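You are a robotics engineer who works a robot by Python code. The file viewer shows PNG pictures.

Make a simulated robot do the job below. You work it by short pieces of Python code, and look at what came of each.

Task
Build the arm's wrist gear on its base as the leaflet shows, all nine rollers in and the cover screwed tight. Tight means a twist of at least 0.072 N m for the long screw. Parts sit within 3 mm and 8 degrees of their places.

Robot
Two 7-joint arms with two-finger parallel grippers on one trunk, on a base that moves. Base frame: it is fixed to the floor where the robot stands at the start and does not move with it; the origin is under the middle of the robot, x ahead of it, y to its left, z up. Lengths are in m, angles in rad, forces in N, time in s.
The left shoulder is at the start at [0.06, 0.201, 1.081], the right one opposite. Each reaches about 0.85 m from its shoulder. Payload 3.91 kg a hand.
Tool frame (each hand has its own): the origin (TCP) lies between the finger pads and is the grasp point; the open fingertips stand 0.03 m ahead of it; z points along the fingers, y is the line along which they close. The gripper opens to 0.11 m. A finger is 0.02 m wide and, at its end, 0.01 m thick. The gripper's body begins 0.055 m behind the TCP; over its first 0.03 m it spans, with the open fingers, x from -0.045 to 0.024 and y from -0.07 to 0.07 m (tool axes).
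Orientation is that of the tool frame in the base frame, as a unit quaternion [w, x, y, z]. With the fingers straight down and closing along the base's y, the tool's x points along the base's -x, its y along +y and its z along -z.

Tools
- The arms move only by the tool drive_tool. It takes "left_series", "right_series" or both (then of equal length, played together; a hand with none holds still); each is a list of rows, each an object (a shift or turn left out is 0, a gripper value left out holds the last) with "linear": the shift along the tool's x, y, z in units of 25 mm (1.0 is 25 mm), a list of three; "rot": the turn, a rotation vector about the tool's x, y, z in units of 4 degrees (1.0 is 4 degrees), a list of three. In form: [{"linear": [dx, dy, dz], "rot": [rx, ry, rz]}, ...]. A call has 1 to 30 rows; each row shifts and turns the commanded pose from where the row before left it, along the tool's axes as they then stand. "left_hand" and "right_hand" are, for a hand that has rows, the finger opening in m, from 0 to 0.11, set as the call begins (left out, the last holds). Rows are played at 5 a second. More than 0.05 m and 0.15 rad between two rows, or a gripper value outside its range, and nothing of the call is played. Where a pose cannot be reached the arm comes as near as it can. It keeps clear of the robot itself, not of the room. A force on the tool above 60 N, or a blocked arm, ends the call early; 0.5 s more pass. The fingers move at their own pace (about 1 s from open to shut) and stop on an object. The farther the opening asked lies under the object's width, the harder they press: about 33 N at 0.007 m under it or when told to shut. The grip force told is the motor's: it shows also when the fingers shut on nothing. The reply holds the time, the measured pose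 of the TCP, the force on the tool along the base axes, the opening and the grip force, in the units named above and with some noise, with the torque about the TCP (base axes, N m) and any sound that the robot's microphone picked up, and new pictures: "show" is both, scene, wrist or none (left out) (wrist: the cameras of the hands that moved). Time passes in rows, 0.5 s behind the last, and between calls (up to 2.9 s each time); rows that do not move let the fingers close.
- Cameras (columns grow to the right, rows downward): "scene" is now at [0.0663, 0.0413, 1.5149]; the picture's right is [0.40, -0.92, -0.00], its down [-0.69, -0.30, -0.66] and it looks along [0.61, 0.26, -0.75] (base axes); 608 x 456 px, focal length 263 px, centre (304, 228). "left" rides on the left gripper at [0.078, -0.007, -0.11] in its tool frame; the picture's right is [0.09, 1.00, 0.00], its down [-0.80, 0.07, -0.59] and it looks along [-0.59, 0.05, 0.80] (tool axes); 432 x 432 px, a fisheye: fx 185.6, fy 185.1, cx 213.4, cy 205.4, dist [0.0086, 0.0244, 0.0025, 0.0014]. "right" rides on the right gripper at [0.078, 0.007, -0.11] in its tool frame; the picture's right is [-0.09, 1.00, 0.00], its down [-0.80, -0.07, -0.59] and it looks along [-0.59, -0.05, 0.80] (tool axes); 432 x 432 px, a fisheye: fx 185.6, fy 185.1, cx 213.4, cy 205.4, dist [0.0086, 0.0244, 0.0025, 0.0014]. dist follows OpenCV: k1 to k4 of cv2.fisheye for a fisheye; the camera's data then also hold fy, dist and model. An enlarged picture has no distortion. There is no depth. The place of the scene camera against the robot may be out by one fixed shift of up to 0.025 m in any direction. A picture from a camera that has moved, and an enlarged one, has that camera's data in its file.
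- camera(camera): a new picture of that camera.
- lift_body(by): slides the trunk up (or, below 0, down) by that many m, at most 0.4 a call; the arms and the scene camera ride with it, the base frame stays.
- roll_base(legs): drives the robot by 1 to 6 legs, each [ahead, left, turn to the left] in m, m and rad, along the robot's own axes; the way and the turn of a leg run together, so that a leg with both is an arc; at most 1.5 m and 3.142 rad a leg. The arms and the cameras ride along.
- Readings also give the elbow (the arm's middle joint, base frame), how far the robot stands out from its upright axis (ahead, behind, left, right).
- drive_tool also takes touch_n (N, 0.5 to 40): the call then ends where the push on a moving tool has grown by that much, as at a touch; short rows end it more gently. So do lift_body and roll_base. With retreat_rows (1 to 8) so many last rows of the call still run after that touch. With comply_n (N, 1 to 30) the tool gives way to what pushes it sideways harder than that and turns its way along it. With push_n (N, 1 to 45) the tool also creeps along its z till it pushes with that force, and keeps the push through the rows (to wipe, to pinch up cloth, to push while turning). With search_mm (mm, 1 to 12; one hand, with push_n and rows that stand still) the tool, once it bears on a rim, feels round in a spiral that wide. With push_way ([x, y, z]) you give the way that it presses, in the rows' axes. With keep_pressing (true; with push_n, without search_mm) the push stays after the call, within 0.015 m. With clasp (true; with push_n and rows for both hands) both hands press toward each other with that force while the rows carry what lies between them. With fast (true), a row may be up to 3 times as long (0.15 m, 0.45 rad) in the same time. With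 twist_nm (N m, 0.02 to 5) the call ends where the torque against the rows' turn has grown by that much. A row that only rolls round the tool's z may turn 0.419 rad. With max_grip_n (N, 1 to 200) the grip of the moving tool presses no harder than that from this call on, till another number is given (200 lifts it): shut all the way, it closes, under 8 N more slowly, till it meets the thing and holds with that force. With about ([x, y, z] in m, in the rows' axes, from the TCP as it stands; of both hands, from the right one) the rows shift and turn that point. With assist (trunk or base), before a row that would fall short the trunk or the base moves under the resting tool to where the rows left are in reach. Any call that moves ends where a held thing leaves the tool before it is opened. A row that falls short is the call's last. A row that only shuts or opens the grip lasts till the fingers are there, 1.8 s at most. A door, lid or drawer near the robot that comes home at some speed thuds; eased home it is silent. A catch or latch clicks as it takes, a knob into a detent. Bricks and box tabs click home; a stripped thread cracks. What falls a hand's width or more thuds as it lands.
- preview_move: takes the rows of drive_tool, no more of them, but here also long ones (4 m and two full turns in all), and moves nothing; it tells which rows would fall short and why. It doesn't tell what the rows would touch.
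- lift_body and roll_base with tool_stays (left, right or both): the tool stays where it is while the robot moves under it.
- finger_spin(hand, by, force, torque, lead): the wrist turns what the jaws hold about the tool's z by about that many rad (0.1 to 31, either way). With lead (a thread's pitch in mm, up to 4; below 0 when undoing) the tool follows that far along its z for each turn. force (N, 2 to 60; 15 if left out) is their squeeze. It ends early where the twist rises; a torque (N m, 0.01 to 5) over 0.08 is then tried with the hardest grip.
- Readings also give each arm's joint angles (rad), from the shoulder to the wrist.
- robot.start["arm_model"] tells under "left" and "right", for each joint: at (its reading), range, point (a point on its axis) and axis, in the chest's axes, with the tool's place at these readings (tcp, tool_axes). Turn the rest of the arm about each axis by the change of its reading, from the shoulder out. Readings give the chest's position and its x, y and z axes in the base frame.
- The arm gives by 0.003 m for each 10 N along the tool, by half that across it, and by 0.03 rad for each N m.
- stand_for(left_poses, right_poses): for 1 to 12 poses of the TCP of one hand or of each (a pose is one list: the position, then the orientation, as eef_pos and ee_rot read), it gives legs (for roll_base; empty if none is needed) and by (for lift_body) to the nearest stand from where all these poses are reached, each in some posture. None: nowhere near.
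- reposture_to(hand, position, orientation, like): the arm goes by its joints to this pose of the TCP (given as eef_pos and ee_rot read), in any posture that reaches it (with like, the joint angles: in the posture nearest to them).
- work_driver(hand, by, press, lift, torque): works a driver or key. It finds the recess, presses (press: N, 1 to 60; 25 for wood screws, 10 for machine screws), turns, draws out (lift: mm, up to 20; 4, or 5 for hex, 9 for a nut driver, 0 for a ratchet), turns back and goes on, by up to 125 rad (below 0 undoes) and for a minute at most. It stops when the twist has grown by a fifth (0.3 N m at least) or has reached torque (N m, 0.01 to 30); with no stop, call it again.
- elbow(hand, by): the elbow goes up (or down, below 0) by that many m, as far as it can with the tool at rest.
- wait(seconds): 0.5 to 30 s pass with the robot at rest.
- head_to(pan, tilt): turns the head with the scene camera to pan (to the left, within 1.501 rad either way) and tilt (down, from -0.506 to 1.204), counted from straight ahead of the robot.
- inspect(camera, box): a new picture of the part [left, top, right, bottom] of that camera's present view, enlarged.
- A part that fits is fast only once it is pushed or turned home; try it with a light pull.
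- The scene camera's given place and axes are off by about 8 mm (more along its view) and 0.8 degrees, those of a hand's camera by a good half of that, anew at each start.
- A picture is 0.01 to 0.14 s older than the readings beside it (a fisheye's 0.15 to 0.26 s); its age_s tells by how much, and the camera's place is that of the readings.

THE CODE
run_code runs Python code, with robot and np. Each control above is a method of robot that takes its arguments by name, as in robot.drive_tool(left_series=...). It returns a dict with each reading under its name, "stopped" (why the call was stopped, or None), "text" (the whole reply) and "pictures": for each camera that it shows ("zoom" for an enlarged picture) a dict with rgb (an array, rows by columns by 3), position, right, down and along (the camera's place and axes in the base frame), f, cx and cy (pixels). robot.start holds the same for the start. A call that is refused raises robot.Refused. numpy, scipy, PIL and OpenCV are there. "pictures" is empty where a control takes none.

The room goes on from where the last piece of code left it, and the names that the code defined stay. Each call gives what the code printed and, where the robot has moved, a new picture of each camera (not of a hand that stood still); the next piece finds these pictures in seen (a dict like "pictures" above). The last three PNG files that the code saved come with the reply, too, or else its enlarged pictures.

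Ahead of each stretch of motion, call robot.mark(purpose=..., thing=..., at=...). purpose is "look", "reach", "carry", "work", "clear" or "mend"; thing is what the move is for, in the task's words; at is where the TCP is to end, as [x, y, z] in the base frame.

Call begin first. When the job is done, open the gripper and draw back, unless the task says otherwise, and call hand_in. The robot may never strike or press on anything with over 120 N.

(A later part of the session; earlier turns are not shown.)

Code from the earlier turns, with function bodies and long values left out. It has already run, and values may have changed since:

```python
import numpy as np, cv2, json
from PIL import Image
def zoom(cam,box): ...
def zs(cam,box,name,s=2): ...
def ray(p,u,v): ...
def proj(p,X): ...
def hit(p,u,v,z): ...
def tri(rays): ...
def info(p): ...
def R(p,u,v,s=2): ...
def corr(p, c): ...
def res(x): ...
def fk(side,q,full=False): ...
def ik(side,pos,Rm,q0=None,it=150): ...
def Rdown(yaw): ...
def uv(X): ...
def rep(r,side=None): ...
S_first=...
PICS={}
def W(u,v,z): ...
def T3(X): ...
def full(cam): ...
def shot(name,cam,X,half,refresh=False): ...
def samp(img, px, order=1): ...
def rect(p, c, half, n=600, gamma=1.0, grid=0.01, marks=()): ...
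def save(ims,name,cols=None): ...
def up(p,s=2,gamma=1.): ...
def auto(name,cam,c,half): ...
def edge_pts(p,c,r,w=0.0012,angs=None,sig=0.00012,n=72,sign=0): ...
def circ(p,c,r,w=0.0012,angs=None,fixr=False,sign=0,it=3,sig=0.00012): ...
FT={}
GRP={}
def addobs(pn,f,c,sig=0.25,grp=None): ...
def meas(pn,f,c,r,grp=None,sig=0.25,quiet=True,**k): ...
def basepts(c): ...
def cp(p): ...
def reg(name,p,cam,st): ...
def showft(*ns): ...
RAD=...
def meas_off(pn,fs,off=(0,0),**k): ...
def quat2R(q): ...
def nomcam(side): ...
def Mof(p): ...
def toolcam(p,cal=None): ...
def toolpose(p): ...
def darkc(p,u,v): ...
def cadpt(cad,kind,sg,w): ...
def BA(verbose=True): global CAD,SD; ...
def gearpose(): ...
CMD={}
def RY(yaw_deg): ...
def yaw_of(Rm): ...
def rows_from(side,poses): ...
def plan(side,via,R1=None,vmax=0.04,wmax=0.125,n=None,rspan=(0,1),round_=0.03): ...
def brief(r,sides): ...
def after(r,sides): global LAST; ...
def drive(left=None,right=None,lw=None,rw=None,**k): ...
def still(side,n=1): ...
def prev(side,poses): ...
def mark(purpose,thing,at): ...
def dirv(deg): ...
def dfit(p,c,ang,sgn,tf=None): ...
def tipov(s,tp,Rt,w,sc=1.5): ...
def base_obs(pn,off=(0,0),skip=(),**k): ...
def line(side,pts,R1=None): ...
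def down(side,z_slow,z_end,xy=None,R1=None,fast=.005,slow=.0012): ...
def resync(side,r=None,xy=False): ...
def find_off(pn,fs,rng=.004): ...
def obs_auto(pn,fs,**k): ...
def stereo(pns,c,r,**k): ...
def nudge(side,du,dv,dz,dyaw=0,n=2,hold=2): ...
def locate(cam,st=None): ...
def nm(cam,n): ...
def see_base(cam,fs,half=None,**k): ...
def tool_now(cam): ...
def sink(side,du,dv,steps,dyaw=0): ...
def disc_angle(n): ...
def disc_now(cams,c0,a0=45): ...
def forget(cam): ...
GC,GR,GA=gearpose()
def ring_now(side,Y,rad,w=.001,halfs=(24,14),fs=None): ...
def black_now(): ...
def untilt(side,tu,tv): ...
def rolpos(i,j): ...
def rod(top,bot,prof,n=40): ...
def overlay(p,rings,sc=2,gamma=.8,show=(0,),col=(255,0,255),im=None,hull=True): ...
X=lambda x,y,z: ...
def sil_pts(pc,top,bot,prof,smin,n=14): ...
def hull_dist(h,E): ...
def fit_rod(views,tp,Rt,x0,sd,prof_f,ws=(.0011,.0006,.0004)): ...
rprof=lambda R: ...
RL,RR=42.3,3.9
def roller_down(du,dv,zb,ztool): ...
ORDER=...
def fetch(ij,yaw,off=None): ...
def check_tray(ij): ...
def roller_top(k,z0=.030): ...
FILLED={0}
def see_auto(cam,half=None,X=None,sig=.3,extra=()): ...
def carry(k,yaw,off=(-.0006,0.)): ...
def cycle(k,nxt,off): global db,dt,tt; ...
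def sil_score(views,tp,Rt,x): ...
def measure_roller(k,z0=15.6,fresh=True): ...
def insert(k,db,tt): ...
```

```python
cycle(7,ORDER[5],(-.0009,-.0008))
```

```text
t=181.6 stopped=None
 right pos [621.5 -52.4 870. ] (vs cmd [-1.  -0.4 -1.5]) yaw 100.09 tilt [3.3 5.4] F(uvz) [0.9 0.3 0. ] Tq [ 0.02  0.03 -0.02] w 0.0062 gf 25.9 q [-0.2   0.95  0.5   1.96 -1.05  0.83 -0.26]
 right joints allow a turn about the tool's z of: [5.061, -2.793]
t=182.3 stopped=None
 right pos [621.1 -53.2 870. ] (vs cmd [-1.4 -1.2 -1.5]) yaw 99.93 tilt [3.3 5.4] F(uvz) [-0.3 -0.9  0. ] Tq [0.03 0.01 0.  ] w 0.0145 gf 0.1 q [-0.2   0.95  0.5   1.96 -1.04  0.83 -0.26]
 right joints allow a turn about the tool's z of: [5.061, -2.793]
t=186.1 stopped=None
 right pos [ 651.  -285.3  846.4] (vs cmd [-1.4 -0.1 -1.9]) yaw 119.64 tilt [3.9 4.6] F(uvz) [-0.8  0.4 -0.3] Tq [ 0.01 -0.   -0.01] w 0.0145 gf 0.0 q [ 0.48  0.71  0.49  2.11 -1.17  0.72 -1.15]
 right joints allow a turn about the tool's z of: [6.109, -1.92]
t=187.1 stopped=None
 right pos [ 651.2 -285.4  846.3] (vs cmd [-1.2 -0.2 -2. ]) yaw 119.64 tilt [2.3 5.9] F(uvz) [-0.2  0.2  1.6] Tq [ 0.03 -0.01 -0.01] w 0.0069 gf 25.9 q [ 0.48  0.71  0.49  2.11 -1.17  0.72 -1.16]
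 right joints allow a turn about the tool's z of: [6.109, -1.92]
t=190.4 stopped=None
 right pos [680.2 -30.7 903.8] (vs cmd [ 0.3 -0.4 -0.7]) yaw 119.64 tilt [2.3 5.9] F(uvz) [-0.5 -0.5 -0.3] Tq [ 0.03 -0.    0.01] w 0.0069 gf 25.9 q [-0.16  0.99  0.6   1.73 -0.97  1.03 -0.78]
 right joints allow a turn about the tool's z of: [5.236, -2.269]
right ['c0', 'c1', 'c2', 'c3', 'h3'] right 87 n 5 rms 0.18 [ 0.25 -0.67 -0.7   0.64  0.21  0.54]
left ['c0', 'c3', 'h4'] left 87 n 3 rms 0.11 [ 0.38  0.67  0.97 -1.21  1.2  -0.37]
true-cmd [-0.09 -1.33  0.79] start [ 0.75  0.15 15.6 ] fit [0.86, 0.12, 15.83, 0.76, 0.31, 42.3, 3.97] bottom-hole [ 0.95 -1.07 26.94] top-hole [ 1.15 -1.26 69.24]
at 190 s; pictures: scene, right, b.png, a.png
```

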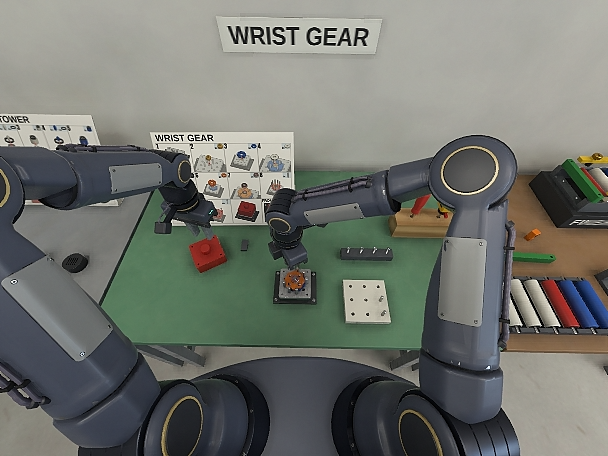

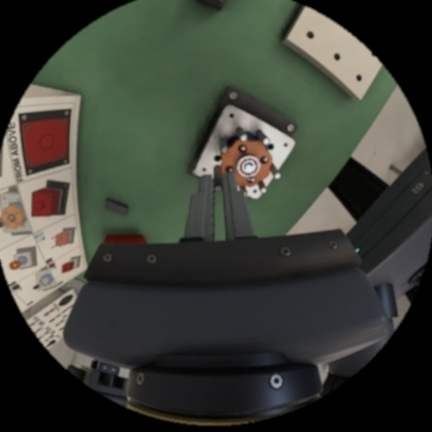

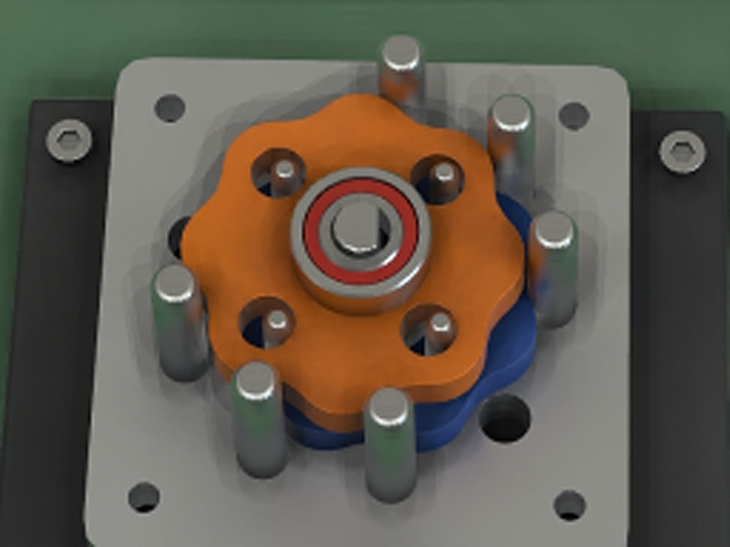

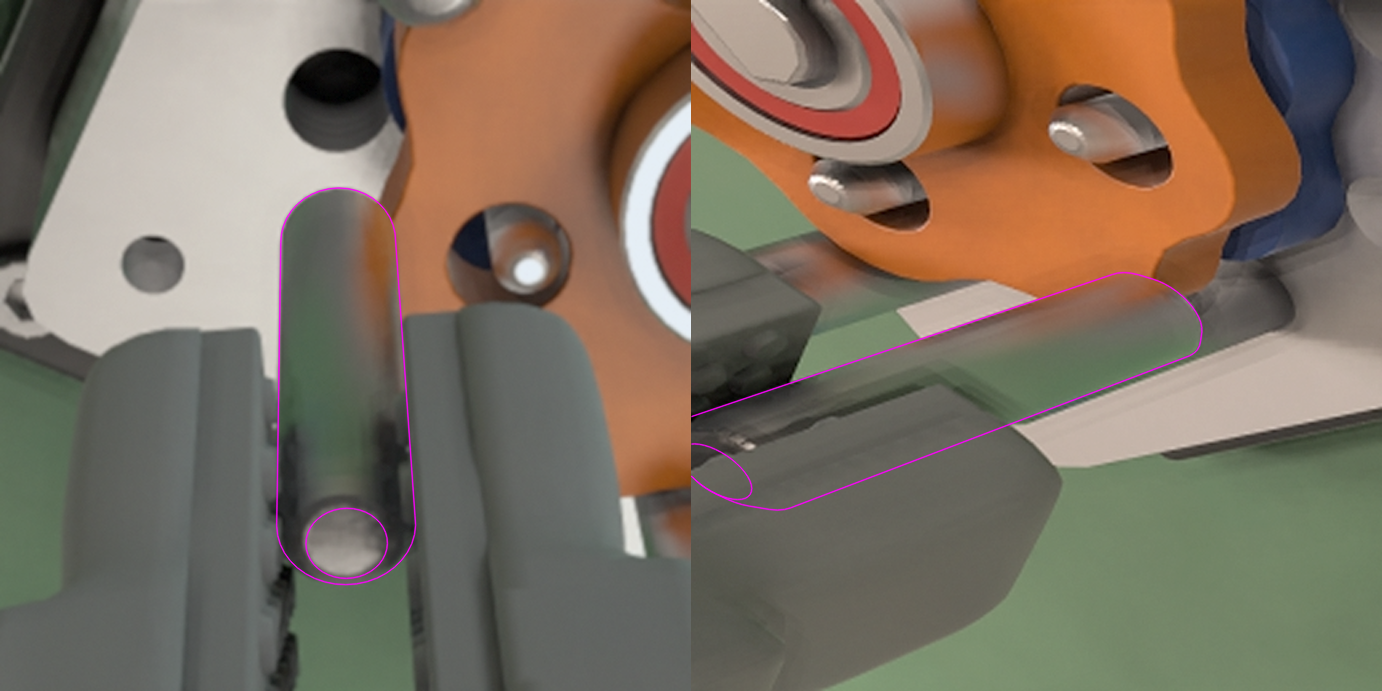

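```python
cycle(3,ORDER[6],(-.0002,-.001))
```

```text
t=195.4 stopped=stopped in row 21 (right hand): the force on the tool changed by as much as was asked; the commanded pose now lies on the row's line, as far along as the tool got
 right pos [678.2 -29.  869.2] (vs cmd [-1.   0.4 -0.3]) yaw 119.85 tilt [-0.3  2.8] F(uvz) [-0.7 -0.9  1.3] Tq [-0.08  0.06  0.02] w 0.0069 gf 26.0 q [-0.16  1.06  0.56  1.73 -1.04  0.97 -0.74]
 right joints allow a turn about the tool's z of: [5.236, -2.269]
 stopped in row 21 (right hand): the force on the tool changed by as much as was asked; the commanded pose now lies on the row's line, as far along as the tool got
at 195 s; pictures: scene, right
```

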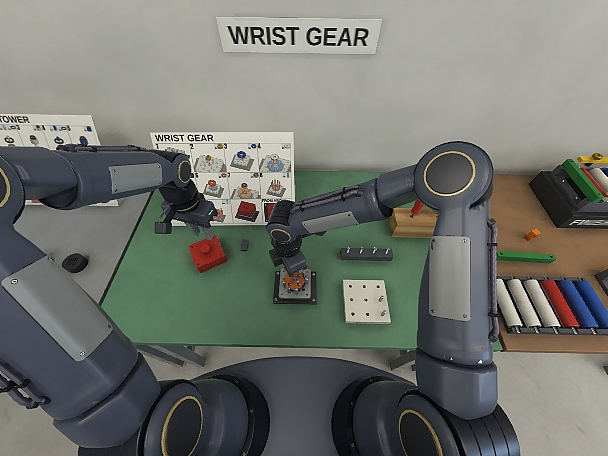

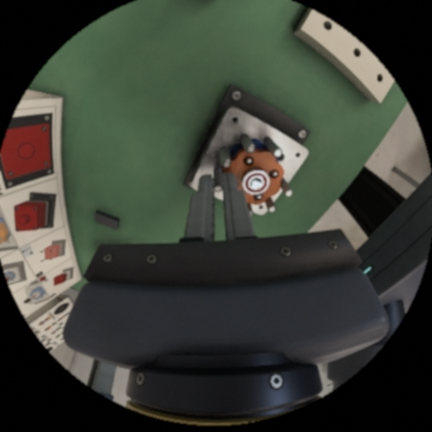

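```python
see_auto('right',64); tp,Rt=tool_now('right'); print('tool',(T3(tp)-FT['h3'])*1e3)
a=nm('right','v'); shot(a,'right',tp+Rt@np.array([0,0,.035]),28); b_=nm('left','v'); shot(b_,'left',tp+Rt@np.array([0,0,.036]),12)
save([up(PICS[a],1.6),up(PICS[b_],1.6)],'a.png',2)
```

```text
right ['c1', 'c2', 'c3'] right 88 n 3 rms 0.09 [ 0.23 -0.06  0.18  0.2  -0.29  0.8 ]
tool [ 0.0998228   1.00018036 49.49916695]
at 195 s; pictures: a.png
```

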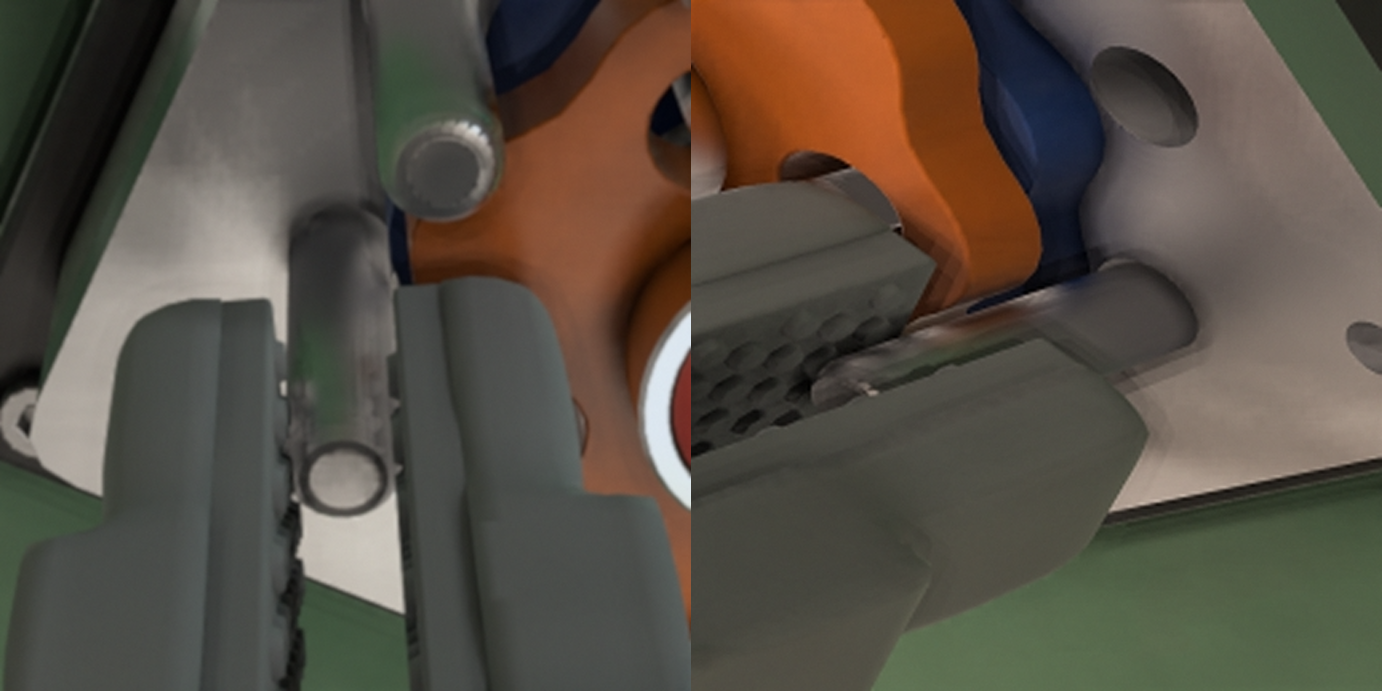

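```python
def roller_down(du,dv,zb,ztool):
    total=(ztool-(GC[2]+.0254+.0258))*1e3
    return sink('right',du,dv,[(.5,.5),(max(zb-21.5,.5),2.5),(total-.5-max(zb-21.5,.5),1.8)])
FILLED.add(3); ij,k2,yaw=ORDER[6]
p,Rm=CMD['right']; CMD['right']=(p+[0,0,.0008],Rm)
fetch(ij,yaw); s=shot(nm('scene','gear'),'scene',W(*GC)+[0,0,.01],16); save([up(s,1.2)],'b.png')
carry(k2,yaw,(-.0002,-.001)); db,dt,tt=measure_roller(k2)
```

```text
t=196.2 stopped=None
 right pos [677.2 -29.6 869.9] (vs cmd [-1.9 -0.2 -0.1]) yaw 120.00 tilt [6.9 2. ] F(uvz) [-0.7  0.6  1.8] Tq [-0.   -0.01  0.  ] w 0.0147 gf 0.1 q [-0.16  1.06  0.56  1.73 -1.04  0.96 -0.73]
 right joints allow a turn about the tool's z of: [5.236, -2.269]
t=199.4 stopped=None
 right pos [ 611.4 -285.   846.7] (vs cmd [-1.   0.2 -1.6]) yaw 140.20 tilt [4.  6.9] F(uvz) [-0.6 -0.3  0.1] Tq [ 0.    0.01 -0.03] w 0.0148 gf 0.1 q [ 0.53  0.68  0.51  2.24 -1.29  0.69 -1.38]
 right joints allow a turn about the tool's z of: [6.283, -1.571]
t=200.4 stopped=None
 right pos [ 611.1 -285.4  846.9] (vs cmd [-1.3 -0.2 -1.4]) yaw 140.20 tilt [1.  1.7] F(uvz) [-1.8  0.1  2.3] Tq [0.01 0.1  0.01] w 0.0067 gf 25.8 q [ 0.53  0.68  0.51  2.24 -1.28  0.69 -1.38]
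 right joints allow a turn about the tool's z of: [6.283, -1.571]
t=203.5 stopped=None
 right pos [631.6 -69.5 902. ] (vs cmd [-0.8 -0.3 -2.5]) yaw 140.20 tilt [2.7 0.7] F(uvz) [ 0.8 -1.3  0.3] Tq [-0.02 -0.02  0.01] w 0.0066 gf 25.5 q [-0.08  0.89  0.64  1.96 -1.03  0.96 -1.02]
 right joints allow a turn about the tool's z of: [5.76, -2.094]
right ['c0', 'c1', 'c2', 'h8'] right 92 n 4 rms 0.23 [ 1.55 -0.29 -0.83  0.08  0.5   0.57]
left ['c0', 'c3', 'h4'] left 92 n 3 rms 0.08 [ 0.41  0.65  1.03 -1.21  1.3  -0.34]
true-cmd [ 0.18 -1.55 -1.07] start [-0.25  0.15 16.  ] fit [0.05, 0.02, 16.05, -0.11, 0.38, 42.3, 3.95] bottom-hole [ 0.15 -0.64 24.86] top-hole [ 0.43 -0.57 67.16]
at 204 s; pictures: scene, right, b.png, a.png
```

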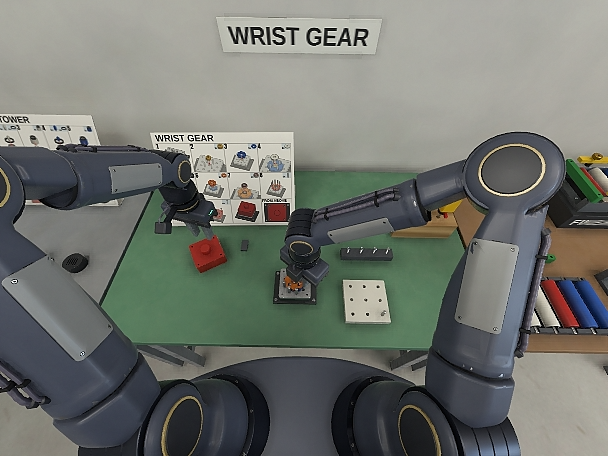

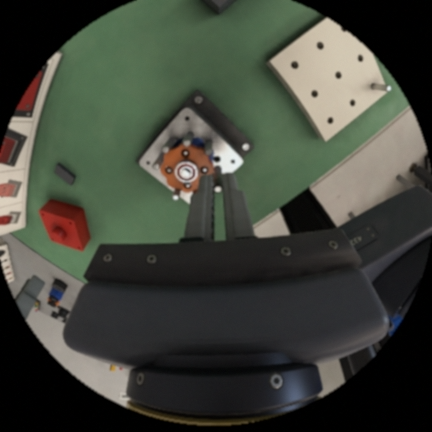

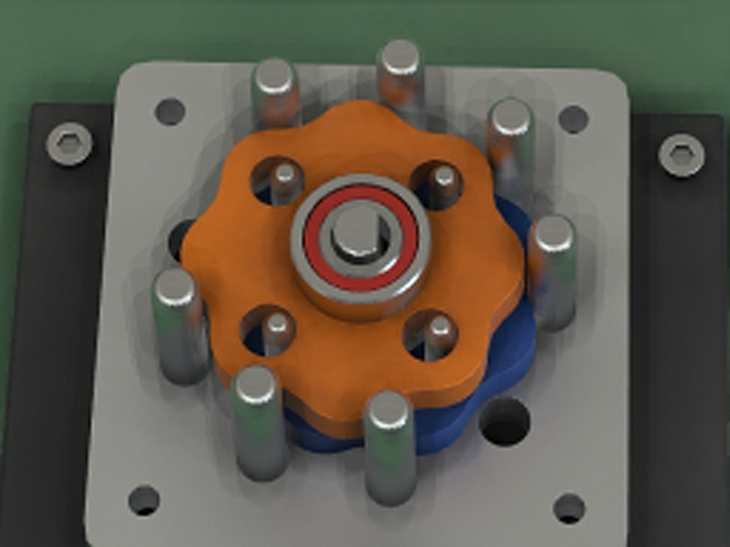

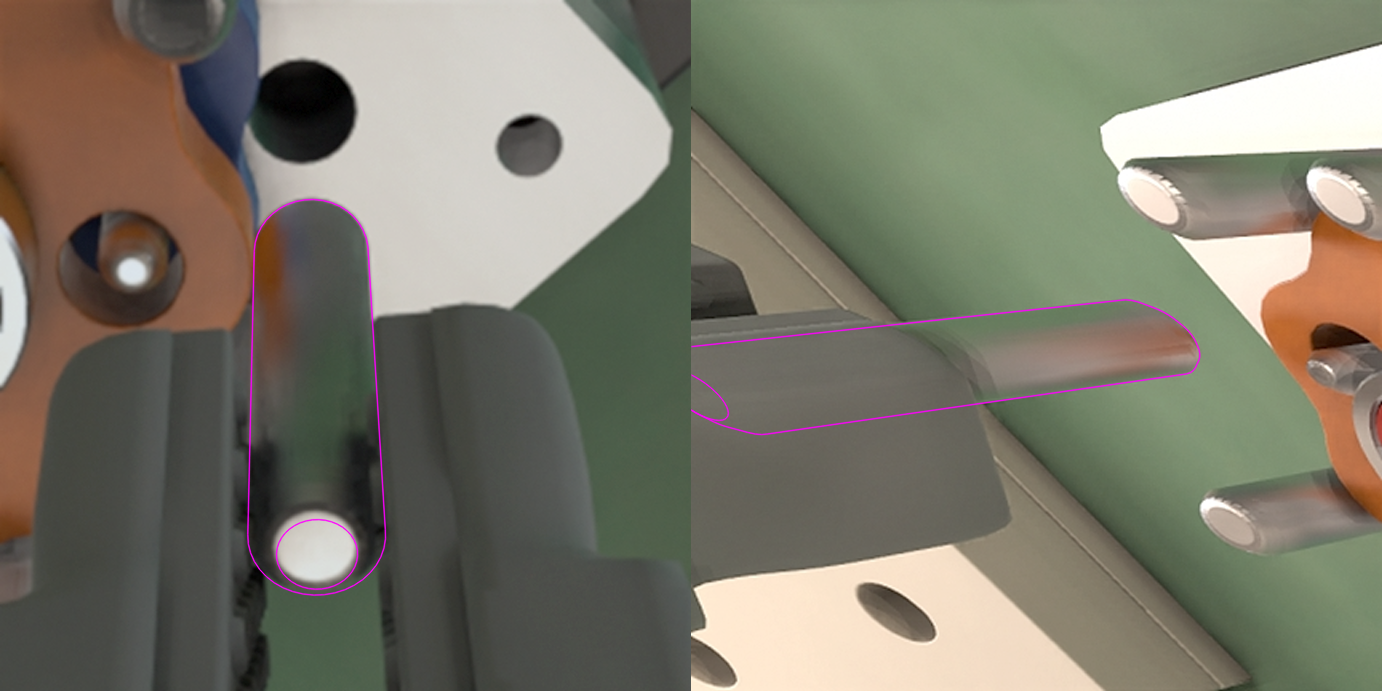

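```python
cycle(8,ORDER[7],(0.,-.0014))
```

```text
t=207.7 stopped=None
 right pos [632.2 -68.7 869.5] (vs cmd [-0.1 -0.1 -3. ]) yaw 140.20 tilt [ 1.7 -1. ] F(uvz) [-0.3 -1.6 -0.3] Tq [-0.08  0.03 -0.02] w 0.0066 gf 25.5 q [-0.08  0.97  0.59  1.96 -1.12  0.9  -0.97]
 right joints allow a turn about the tool's z of: [5.76, -2.094]
t=209.1 stopped=None
 right pos [632.  -68.7 869.5] (vs cmd [-0.3 -0.  -3. ]) yaw 140.20 tilt [ 1.7 -1. ] F(uvz) [ 0.8 -0.1  0.1] Tq [ 0.02 -0.01  0.02] w 0.0148 gf 0.1 q [-0.08  0.97  0.59  1.96 -1.12  0.9  -0.97]
 right joints allow a turn about the tool's z of: [5.76, -2.094]
t=212.3 stopped=None
 right pos [ 570.9 -286.7  844. ] (vs cmd [-1.5 -1.5 -4.3]) yaw 159.66 tilt [1.4 3.8] F(uvz) [-0.6  0.3  0.1] Tq [ 0.    0.01 -0.03] w 0.0148 gf 0.1 q [ 0.56  0.64  0.51  2.38 -1.41  0.65 -1.58]
 right joints allow a turn about the tool's z of: [6.283, -1.396]
t=213.2 stopped=None
 right pos [ 570.7 -286.7  844.4] (vs cmd [-1.7 -1.5 -3.9]) yaw 160.23 tilt [5.8 4.3] F(uvz) [-0.3  0.7  1.7] Tq [ 0.04 -0.01  0.04] w 0.0065 gf 25.0 q [ 0.56  0.64  0.51  2.38 -1.42  0.65 -1.59]
 right joints allow a turn about the tool's z of: [6.283, -1.396]
t=216.8 stopped=None
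 right pos [662.8 -17.6 902.7] (vs cmd [-0.1 -1.6 -1.8]) yaw 160.12 tilt [5.1 2.4] F(uvz) [ 0.4 -0.7 -0.6] Tq [ 0.01 -0.    0.01] w 0.0065 gf 24.9 q [-0.16  1.02  0.66  1.75 -1.03  1.05 -1.39]
 right joints allow a turn about the tool's z of: [5.934, -1.745]
right ['c0', 'c1', 'c2'] right 97 n 3 rms 0.36 [-0.04 -0.92  0.31 -0.18  0.75 -0.63]
left ['c0', 'c3', 'h4'] left 97 n 3 rms 0.15 [ 0.32  0.62  1.   -1.24  1.12 -0.31]
true-cmd [ 0.16 -1.76 -1.5 ] start [-0.75  0.15 14.8 ] fit [-0.73, 0.09, 14.82, -0.85, -0.05, 42.3, 4.0] bottom-hole [-0.47  0.13 25.66] top-hole [-0.52 -0.16 67.96]
at 217 s; pictures: scene, right, b.png, a.png
```

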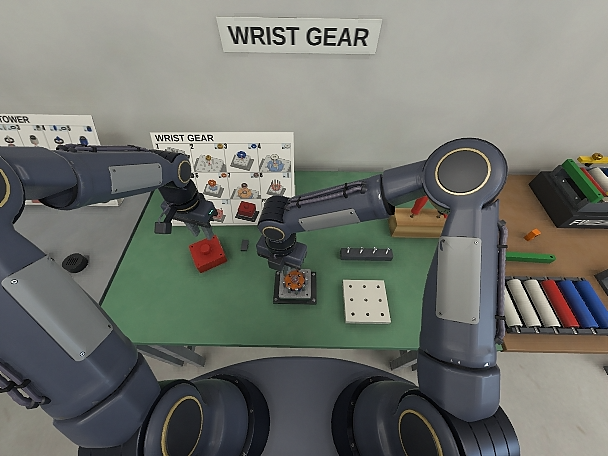

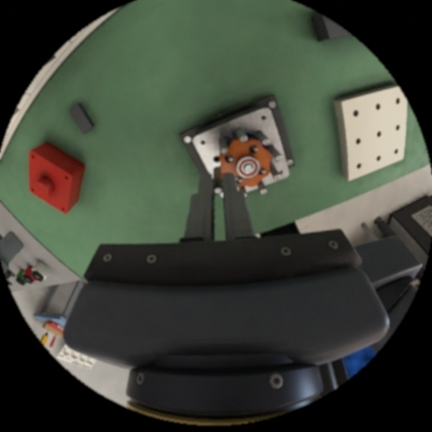

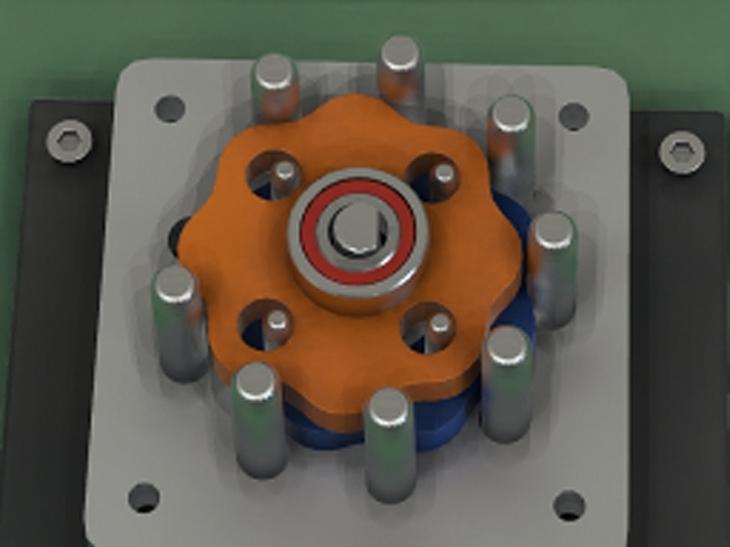

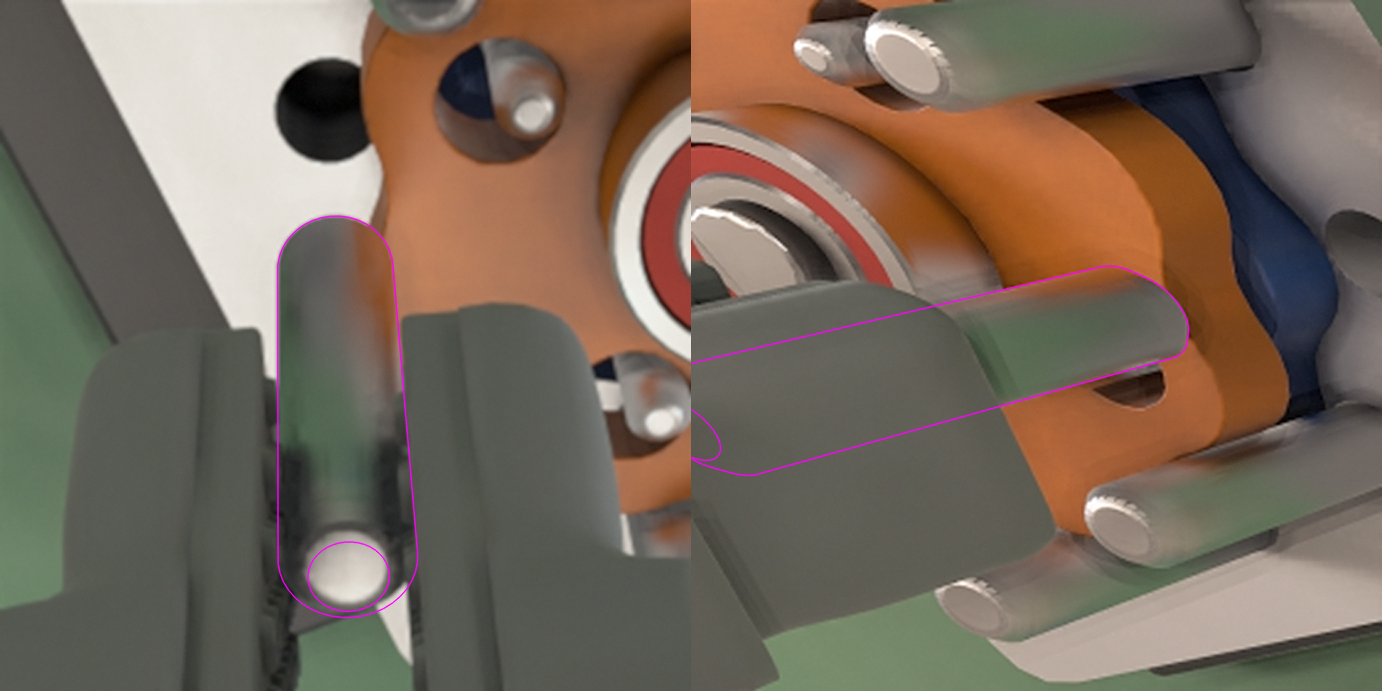

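```python
print(insert(4,db,tt))
z=zs('scene',[385,165,480,245],'a.png',1.8)
Image.fromarray(S_first['drv']['rgb']).resize((1094,820),Image.BICUBIC).save('b.png')
```

```text
t=220.7 stopped=None
 right pos [661.8 -16.8 871. ] (vs cmd [-1.4 -0.8 -1.9]) yaw 160.12 tilt [5.1 2.4] F(uvz) [1.2 0.5 0.5] Tq [ 0.05 -0.05  0.  ] w 0.0065 gf 25.2 q [-0.16  1.08  0.61  1.76 -1.09  0.99 -1.36]
 right joints allow a turn about the tool's z of: [5.934, -1.745]
True
at 221 s; pictures: scene, right, a.png, b.png
```

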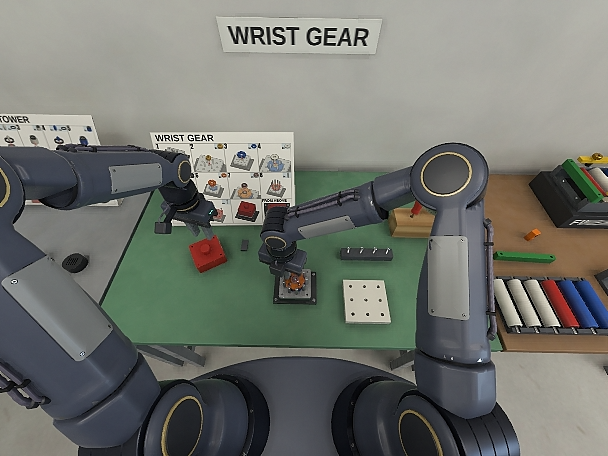

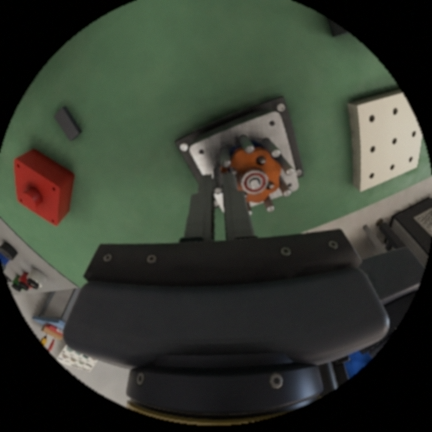

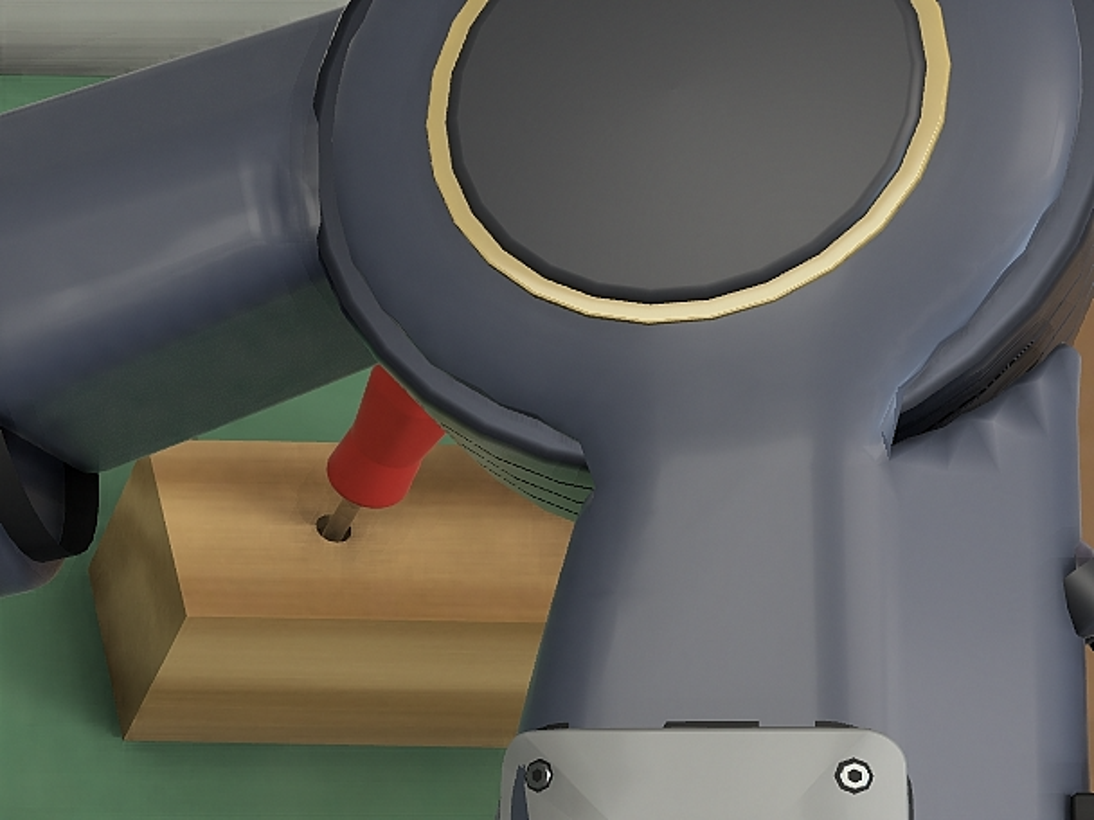

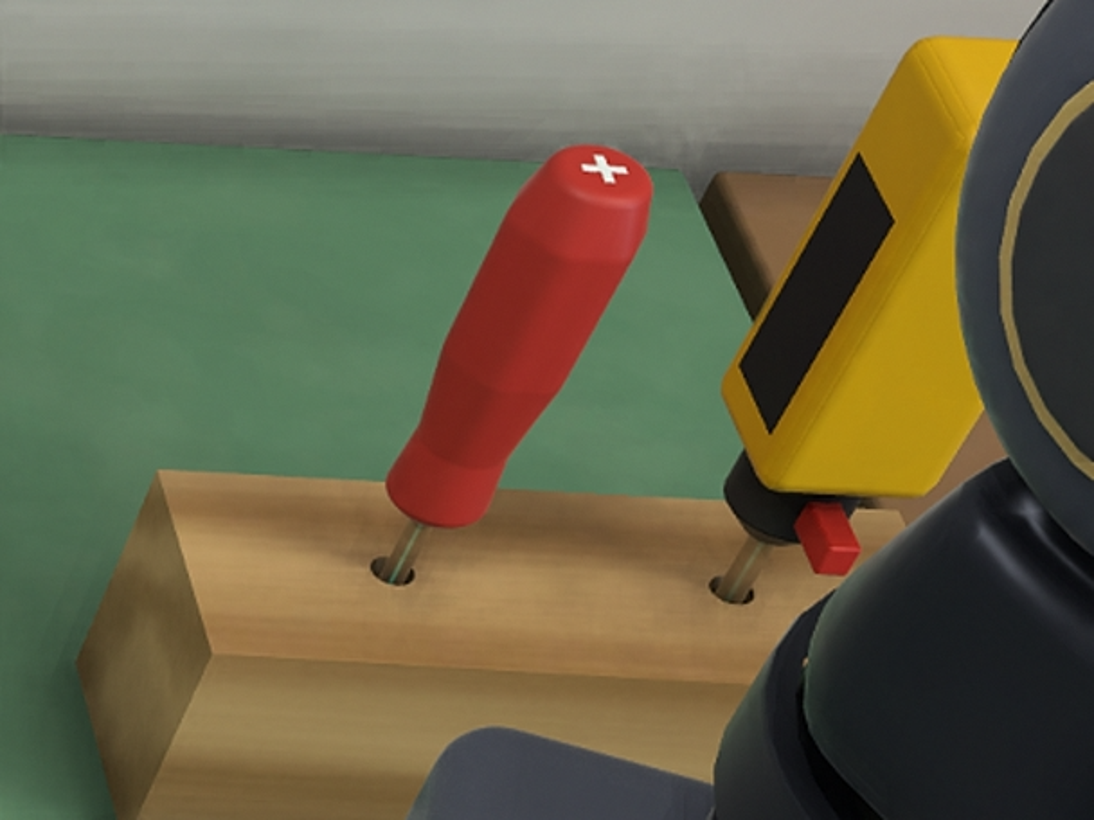

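```python
CV=np.array([FT['cov%d'%k] for k in range(4)]); CC=CV.mean(0); z4=((CV[:,0]-CC[0])+1j*(CV[:,1]-CC[1])); ca=np.degrees(np.angle((z4**4).mean()))/4; print(CC*1e3,ca,np.abs(z4)*1e3)
ycov=ca+45-90; print(ycov)
c=T3(CMD['right'][0])
mark('clear','roller',(.70,-.25,.95))
r=drive(right=still('right',1),rw=0.0145)
mark('reach','cover',(CC[0],CC[1],.831))
pr=plan('right',[(c[0],c[1],.92),(.70,-.25,.95)],RY(0),vmax=.035,wmax=.145,rspan=(.08,1),round_=.03)
pl=plan('left',[(CC[0]+.001,CC[1]+.001,.90),(CC[0]+.001,CC[1]+.001,.856)],RY(ycov),n=len(pr),rspan=(0,.7))
prev('right',pr);prev('left',pl)
r=drive(right=pr+[pr[-1]],left=pl+[pl[-1]],lw=0.108)
n=nm('left','cover'); auto(n,'left',CC,.06); obs_auto(n,['cov%d'%k for k in range(4)],sign=1,sig=.4); locate('left')
tp,Rt=tool_now('left'); print('tool',T3(tp)*1e3,yaw_of(Rt),T3(Rt[:,2])*1e3,'in tool',Rt.T@(W(*CC)-tp)*1e3)
see_auto('scene',20); see_auto('right',sig=.35)
s=shot(nm('scene','gear'),'scene',W(*GC)+[0,0,.012],16); q=shot(nm('right','gear'),'right',W(*GC)+[0,0,.015],28)
def ringov(p,sc):
    im=up(p,sc)
    for k in range(9):
        c=W(*(FT['h%d'%k]+[0,0,.031])); im=overlay(p,rod(c,c-[0,0,.01],[(0,.0023),(.001,.0023)]),sc,im=im,hull=False)
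    return im
save([ringov(s,1.5),ringov(q,1.6)],'a.png')
```

```text
[751.76808897 228.74900788 821.25228454] -15.170607773781057 [48.76778704 48.77272407 48.76133102 48.78692641]
-60.17060777378106
t=221.6 stopped=None
 right pos [661.6 -16.9 870.6] (vs cmd [-1.6 -0.8 -2.3]) yaw 160.12 tilt [5.1 2.4] F(uvz) [-0.4 -0.4  0.3] Tq [ 0.03 -0.    0.05] w 0.0146 gf 0.0 q [-0.16  1.08  0.61  1.75 -1.09  0.99 -1.36]
 right joints allow a turn about the tool's z of: [5.934, -1.745]
24 every row is in reach
24 every row is in reach
t=226.9 stopped=None
 left pos [752.3 227.5 855.7] (vs cmd [-0.4 -2.2 -0.3]) yaw -60.15 tilt [ 0.3 -2.8] F(uvz) [-0.6  0.  -0.2] Tq [-0.01 -0.02  0.01] w 0.1081 gf 0.1 q [ 0.27  0.74  0.07  1.68 -0.6   0.73 -0.82]
 right pos [ 697.5 -252.4  945.7] (vs cmd [-2.5 -2.4 -4.3]) yaw -0.20 tilt [0.7 3.9] F(uvz) [ 0.1  0.4 -0.2] Tq [-0.02 -0.02  0.  ] w 0.0146 gf 0.0 q [ 0.    0.51  0.13  1.92 -0.56  0.84  0.53]
 left joints allow a turn about the tool's z of: [2.443, -5.061]
 right joints allow a turn about the tool's z of: [3.84, -4.014]
left 100 n 4 rms 0.15 [-0.2  -0.14 -0.64  0.07 -0.21 -0.29]
tool [751.17050486 226.63742169 856.18909826] -60.21909426494813 [ 2.76752719e+00 -5.67627724e-01 -9.99996009e+02] in tool [ 1.60113941  1.49338157 34.93712954]
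scene ['c0', 'c1', 'c2', 'c3'] scene 100 n 4 rms 0.17 [-0.04 -0.1   0.35 -0.1   0.04 -0.1 ]
right ['c1', 'c2', 'c3'] right 100 n 3 rms 0.27 [-0.81 -0.28  0.07 -0.46  0.46 -2.87]
at 227 s; pictures: scene, right, left, a.png
```

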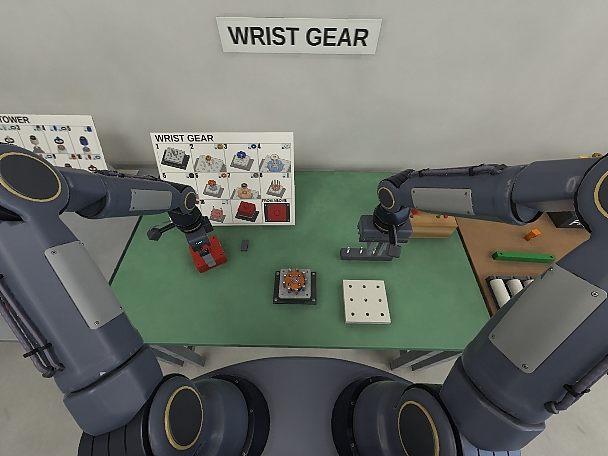

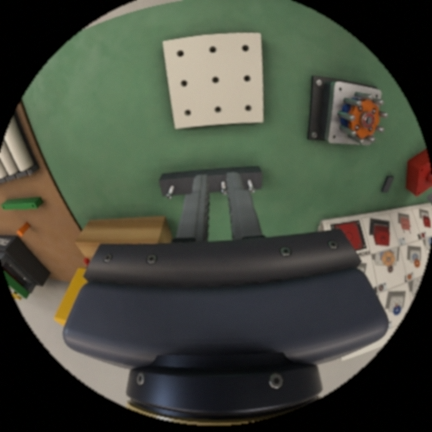

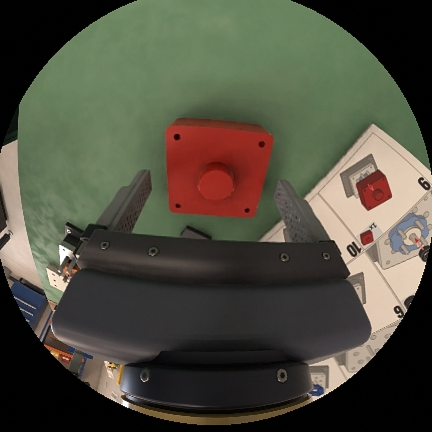

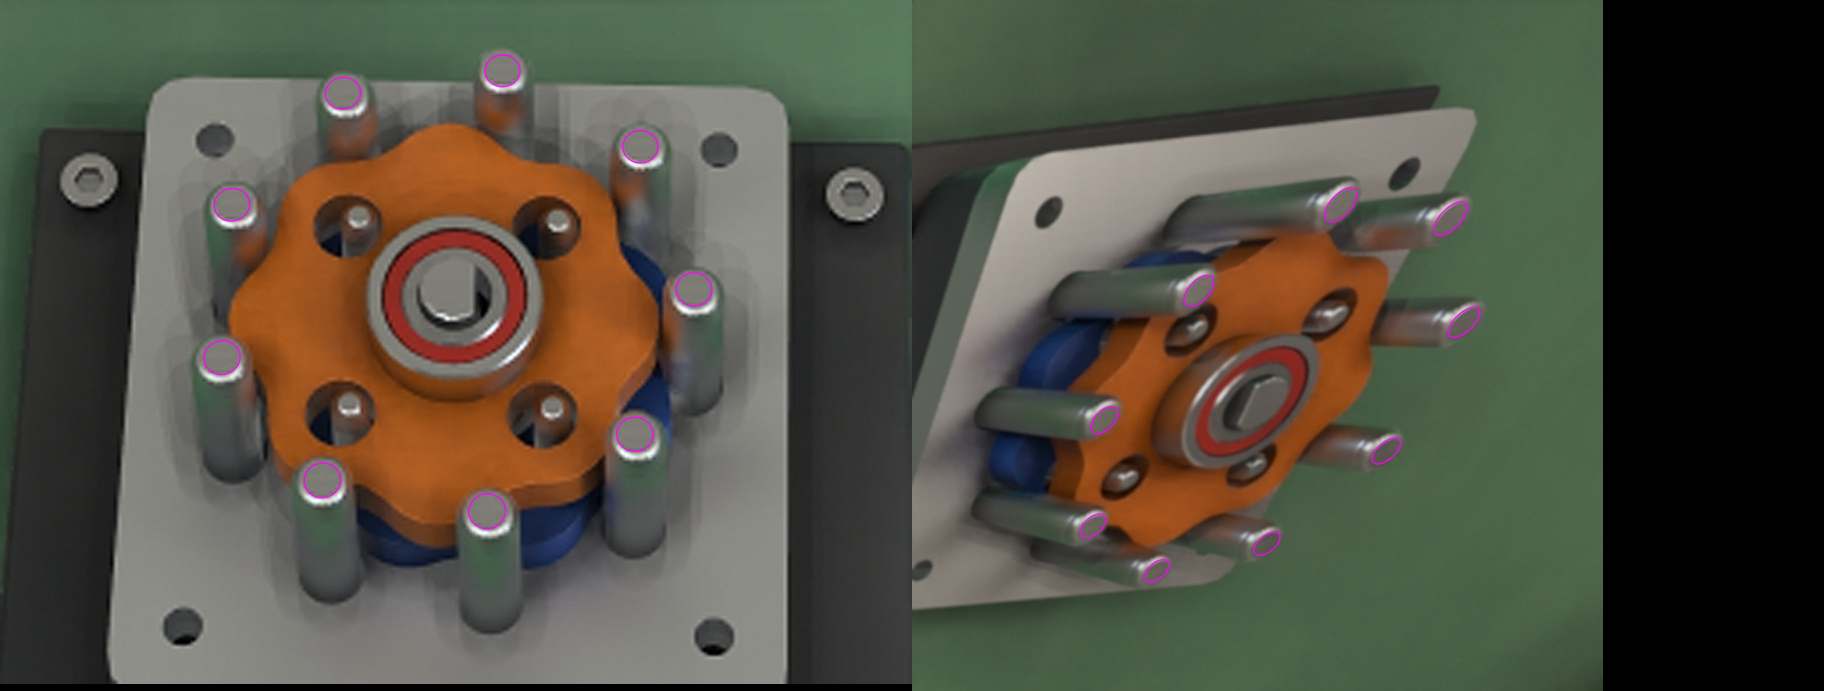

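```python
BOLT={'b0':(1,1),'b1':(1,-1),'b2':(-1,-1),'b3':(-1,1)}
use={'b0':['S1_base','S2_base','L1_base','L27_base','L28_base'],'b1':['S1_base','S2_base','R1_base','L27_base','L28_base'],'b2':['S1_base','S2_base','R1_base','R17_base','R20_base','R21_base'],'b3':['S1_base','S2_base','L1_base','L5_base','L6_base']}
ims=[]
for f,(i,j) in BOLT.items():
    c0=GC+[i*.0398,j*.0538,0]; c0[2]=.7955
    ok=[]
    for pn in use[f]:
        q=proj(cp(PICS[pn]),W(*c0)); h,w=PICS[pn]['rgb'].shape[:2]
        if 15<q[0]<w-15 and 15<q[1]<h-15: ok.append(pn)
    c=stereo(ok,c0,.0039,w=.001,sign=-1); FT[f]=c; RAD[f]=.0039; GRP[f]='bolt'; print(f,((c-GC)*1e3).round(2))
    ims+=[rect(PICS[pn],c,.007,200,grid=0,marks=[(*c[:2],.0039)]) for pn in ok]
save(ims,'a.png',6)
```

```text
[('S1_base', array([692.22,   7.45, 795.27]), np.float64(8.01), np.float64(0.061)), ('S2_base', array([692.26,   7.44, 795.27]), np.float64(8.03), np.float64(0.049)), ('L1_base', array([691.94,   7.64, 795.27]), np.float64(8.13), np.float64(0.102)), ('L27_base', array([692.19,   7.36, 795.27]), np.float64(7.94), np.float64(0.051)), ('L28_base', array([692.36,   7.54, 795.27]), np.float64(7.95), np.float64(0.045))] [4.0e-05 8.0e-05 2.7e-04 1.0e-04 1.5e-04]
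b0 [ 39.98  53.93 -24.94]
[('S1_base', array([ 691.97, -100.45,  795.34]), np.float64(8.06), np.float64(0.054)), ('S2_base', array([ 691.98, -100.48,  795.34]), np.float64(8.07), np.float64(0.039)), ('R1_base', array([ 691.89, -100.45,  795.34]), np.float64(8.18), np.float64(0.036)), ('L27_base', array([ 691.96, -100.41,  795.34]), np.float64(8.03), np.float64(0.038)), ('L28_base', array([ 691.99, -100.34,  795.34]), np.float64(8.03), np.float64(0.029))] [2.e-05 6.e-05 7.e-05 2.e-05 9.e-05]
b1 [ 39.75 -53.96 -24.88]
[('S1_base', array([ 612.18, -100.33,  795.21]), np.float64(7.99), np.float64(0.032)), ('S2_base', array([ 612.21, -100.35,  795.21]), np.float64(8.03), np.float64(0.025)), ('R1_base', array([ 612.13, -100.35,  795.21]), np.float64(8.02), np.float64(0.034)), ('R17_base', array([ 612.17, -100.42,  795.21]), np.float64(8.02), np.float64(0.047)), ('R20_base', array([ 612.18, -100.31,  795.21]), np.float64(8.0), np.float64(0.049)), ('R21_base', array([ 612.19, -100.35,  795.21]), np.float64(8.0), np.float64(0.04))] [2.e-05 3.e-05 4.e-05 6.e-05 3.e-05 1.e-05]
b2 [-40.03 -53.88 -25.  ]
[('S1_base', array([612.39,   7.58, 795.29]), np.float64(8.02), np.float64(0.033)), ('S2_base', array([612.38,   7.53, 795.29]), np.float64(8.02), np.float64(0.038)), ('L1_base', array([612.27,   7.63, 795.29]), np.float64(7.86), np.float64(0.071)), ('L5_base', array([612.33,   7.58, 795.29]), np.float64(7.77), np.float64(0.048)), ('L6_base', array([612.33,   7.58, 795.29]), np.float64(7.76), np.float64(0.033))] [5.e-05 6.e-05 8.e-05 1.e-05 1.e-05]
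b3 [-39.87  54.04 -24.93]
at 227 s; pictures: a.png
```

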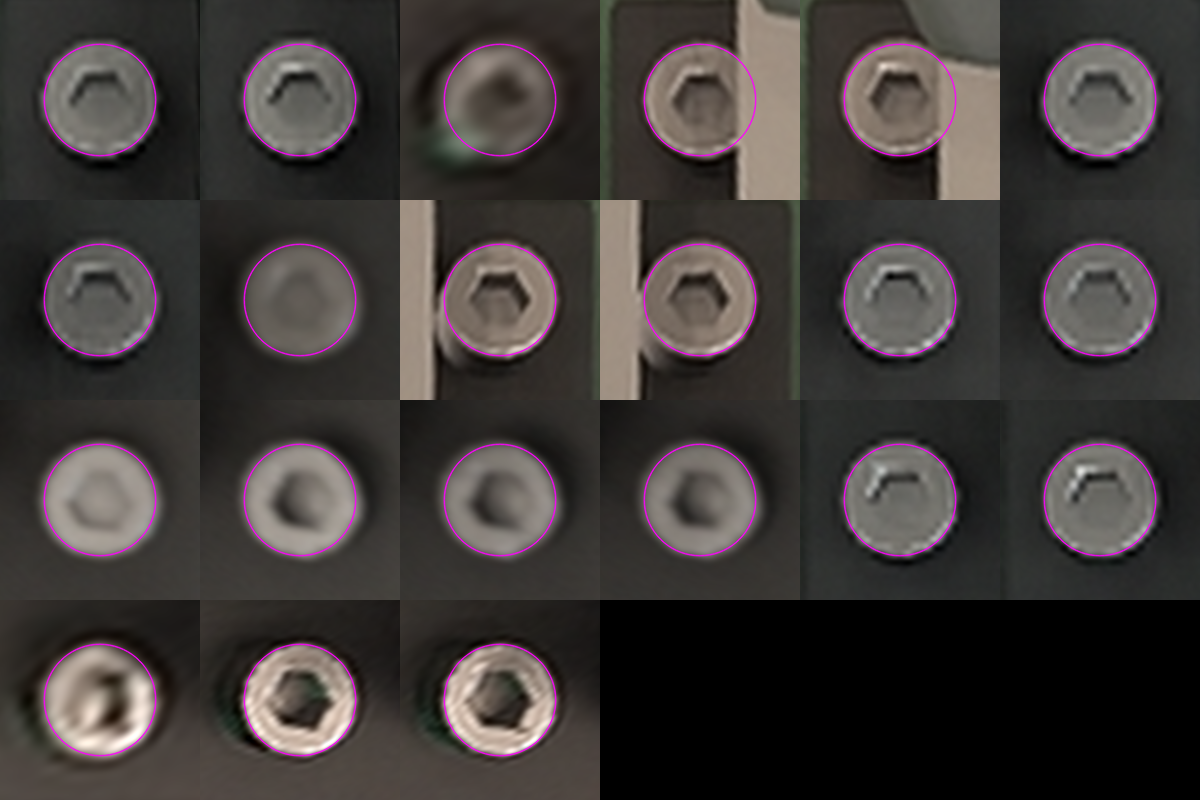

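```python
for f,(i,j) in BOLT.items():
    z=complex(i*.03991,j*.05395)*np.exp(1j*np.radians(GA)); FT[f]=GC+[z.real,z.imag,-.02494]; RAD[f]=.004
c=T3(CMD['left'][0]); d=CC-T3(tp)
r=drive(left=plan('left',[(c[0]+d[0]*.7,c[1]+d[1]*.7,c[2]+d[2]+.010)],vmax=.008))
r=drive(left=still('left',1),lw=0.0,max_grip_n=20)
assert 0.08<r['left_grip_width']<0.092
c=T3(CMD['left'][0]); tx=GC[:2]+[.0013,.0018]
mark('carry','cover',(tx[0],tx[1],.867))
ps=plan('left',[(c[0],c[1],.918),(tx[0],tx[1],.922),(tx[0],tx[1],.902)],RY(-90+GA),vmax=.03,rspan=(.15,.8),round_=.03); prev('left',ps)
r=drive(left=ps+[ps[-1]]*2)
a=nm('left','v'); b_=nm('right','v'); shot(a,'left',W(*GC)+[0,0,.03],80); shot(b_,'right',W(*GC)+[0,0,.025],42)
save([up(PICS[a]),up(PICS[b_])],'a.png')
```

```text
t=228.3 stopped=None
 left pos [753.1 229.3 831.5] (vs cmd [-0.1 -1.9  0.4]) yaw -60.15 tilt [ 0.3 -2.8] F(uvz) [-0.8 -0.5  1. ] Tq [-0.02  0.02  0.02] w 0.1081 gf 0.1 q [ 0.28  0.8   0.05  1.67 -0.62  0.68 -0.81]
 left joints allow a turn about the tool's z of: [2.443, -5.061]
t=229.7 stopped=None
 left pos [753.1 228.2 831.3] (vs cmd [-0.1 -3.   0.2]) yaw -60.25 tilt [ 4.4 -1. ] F(uvz) [-0.9 -1.1 -0.2] Tq [-0.15  0.04  0.02] w 0.0875 gf 20.2 q [ 0.28  0.8   0.05  1.67 -0.62  0.67 -0.81]
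 left joints allow a turn about the tool's z of: [2.443, -5.061]
16 every row is in reach
t=234.1 stopped=None
 left pos [651.8 -46.6 902. ] (vs cmd [-1.7 -2.   0. ]) yaw -90.27 tilt [-0.5 -2.8] F(uvz) [-0.5 -0.3 -4.7] Tq [ 0.    0.01 -0.02] w 0.0875 gf 20.0 q [-0.33  0.78  0.22  1.93 -0.7   0.75 -0.48]
 left joints allow a turn about the tool's z of: [2.793, -4.887]
at 234 s; pictures: scene, left, a.png
```

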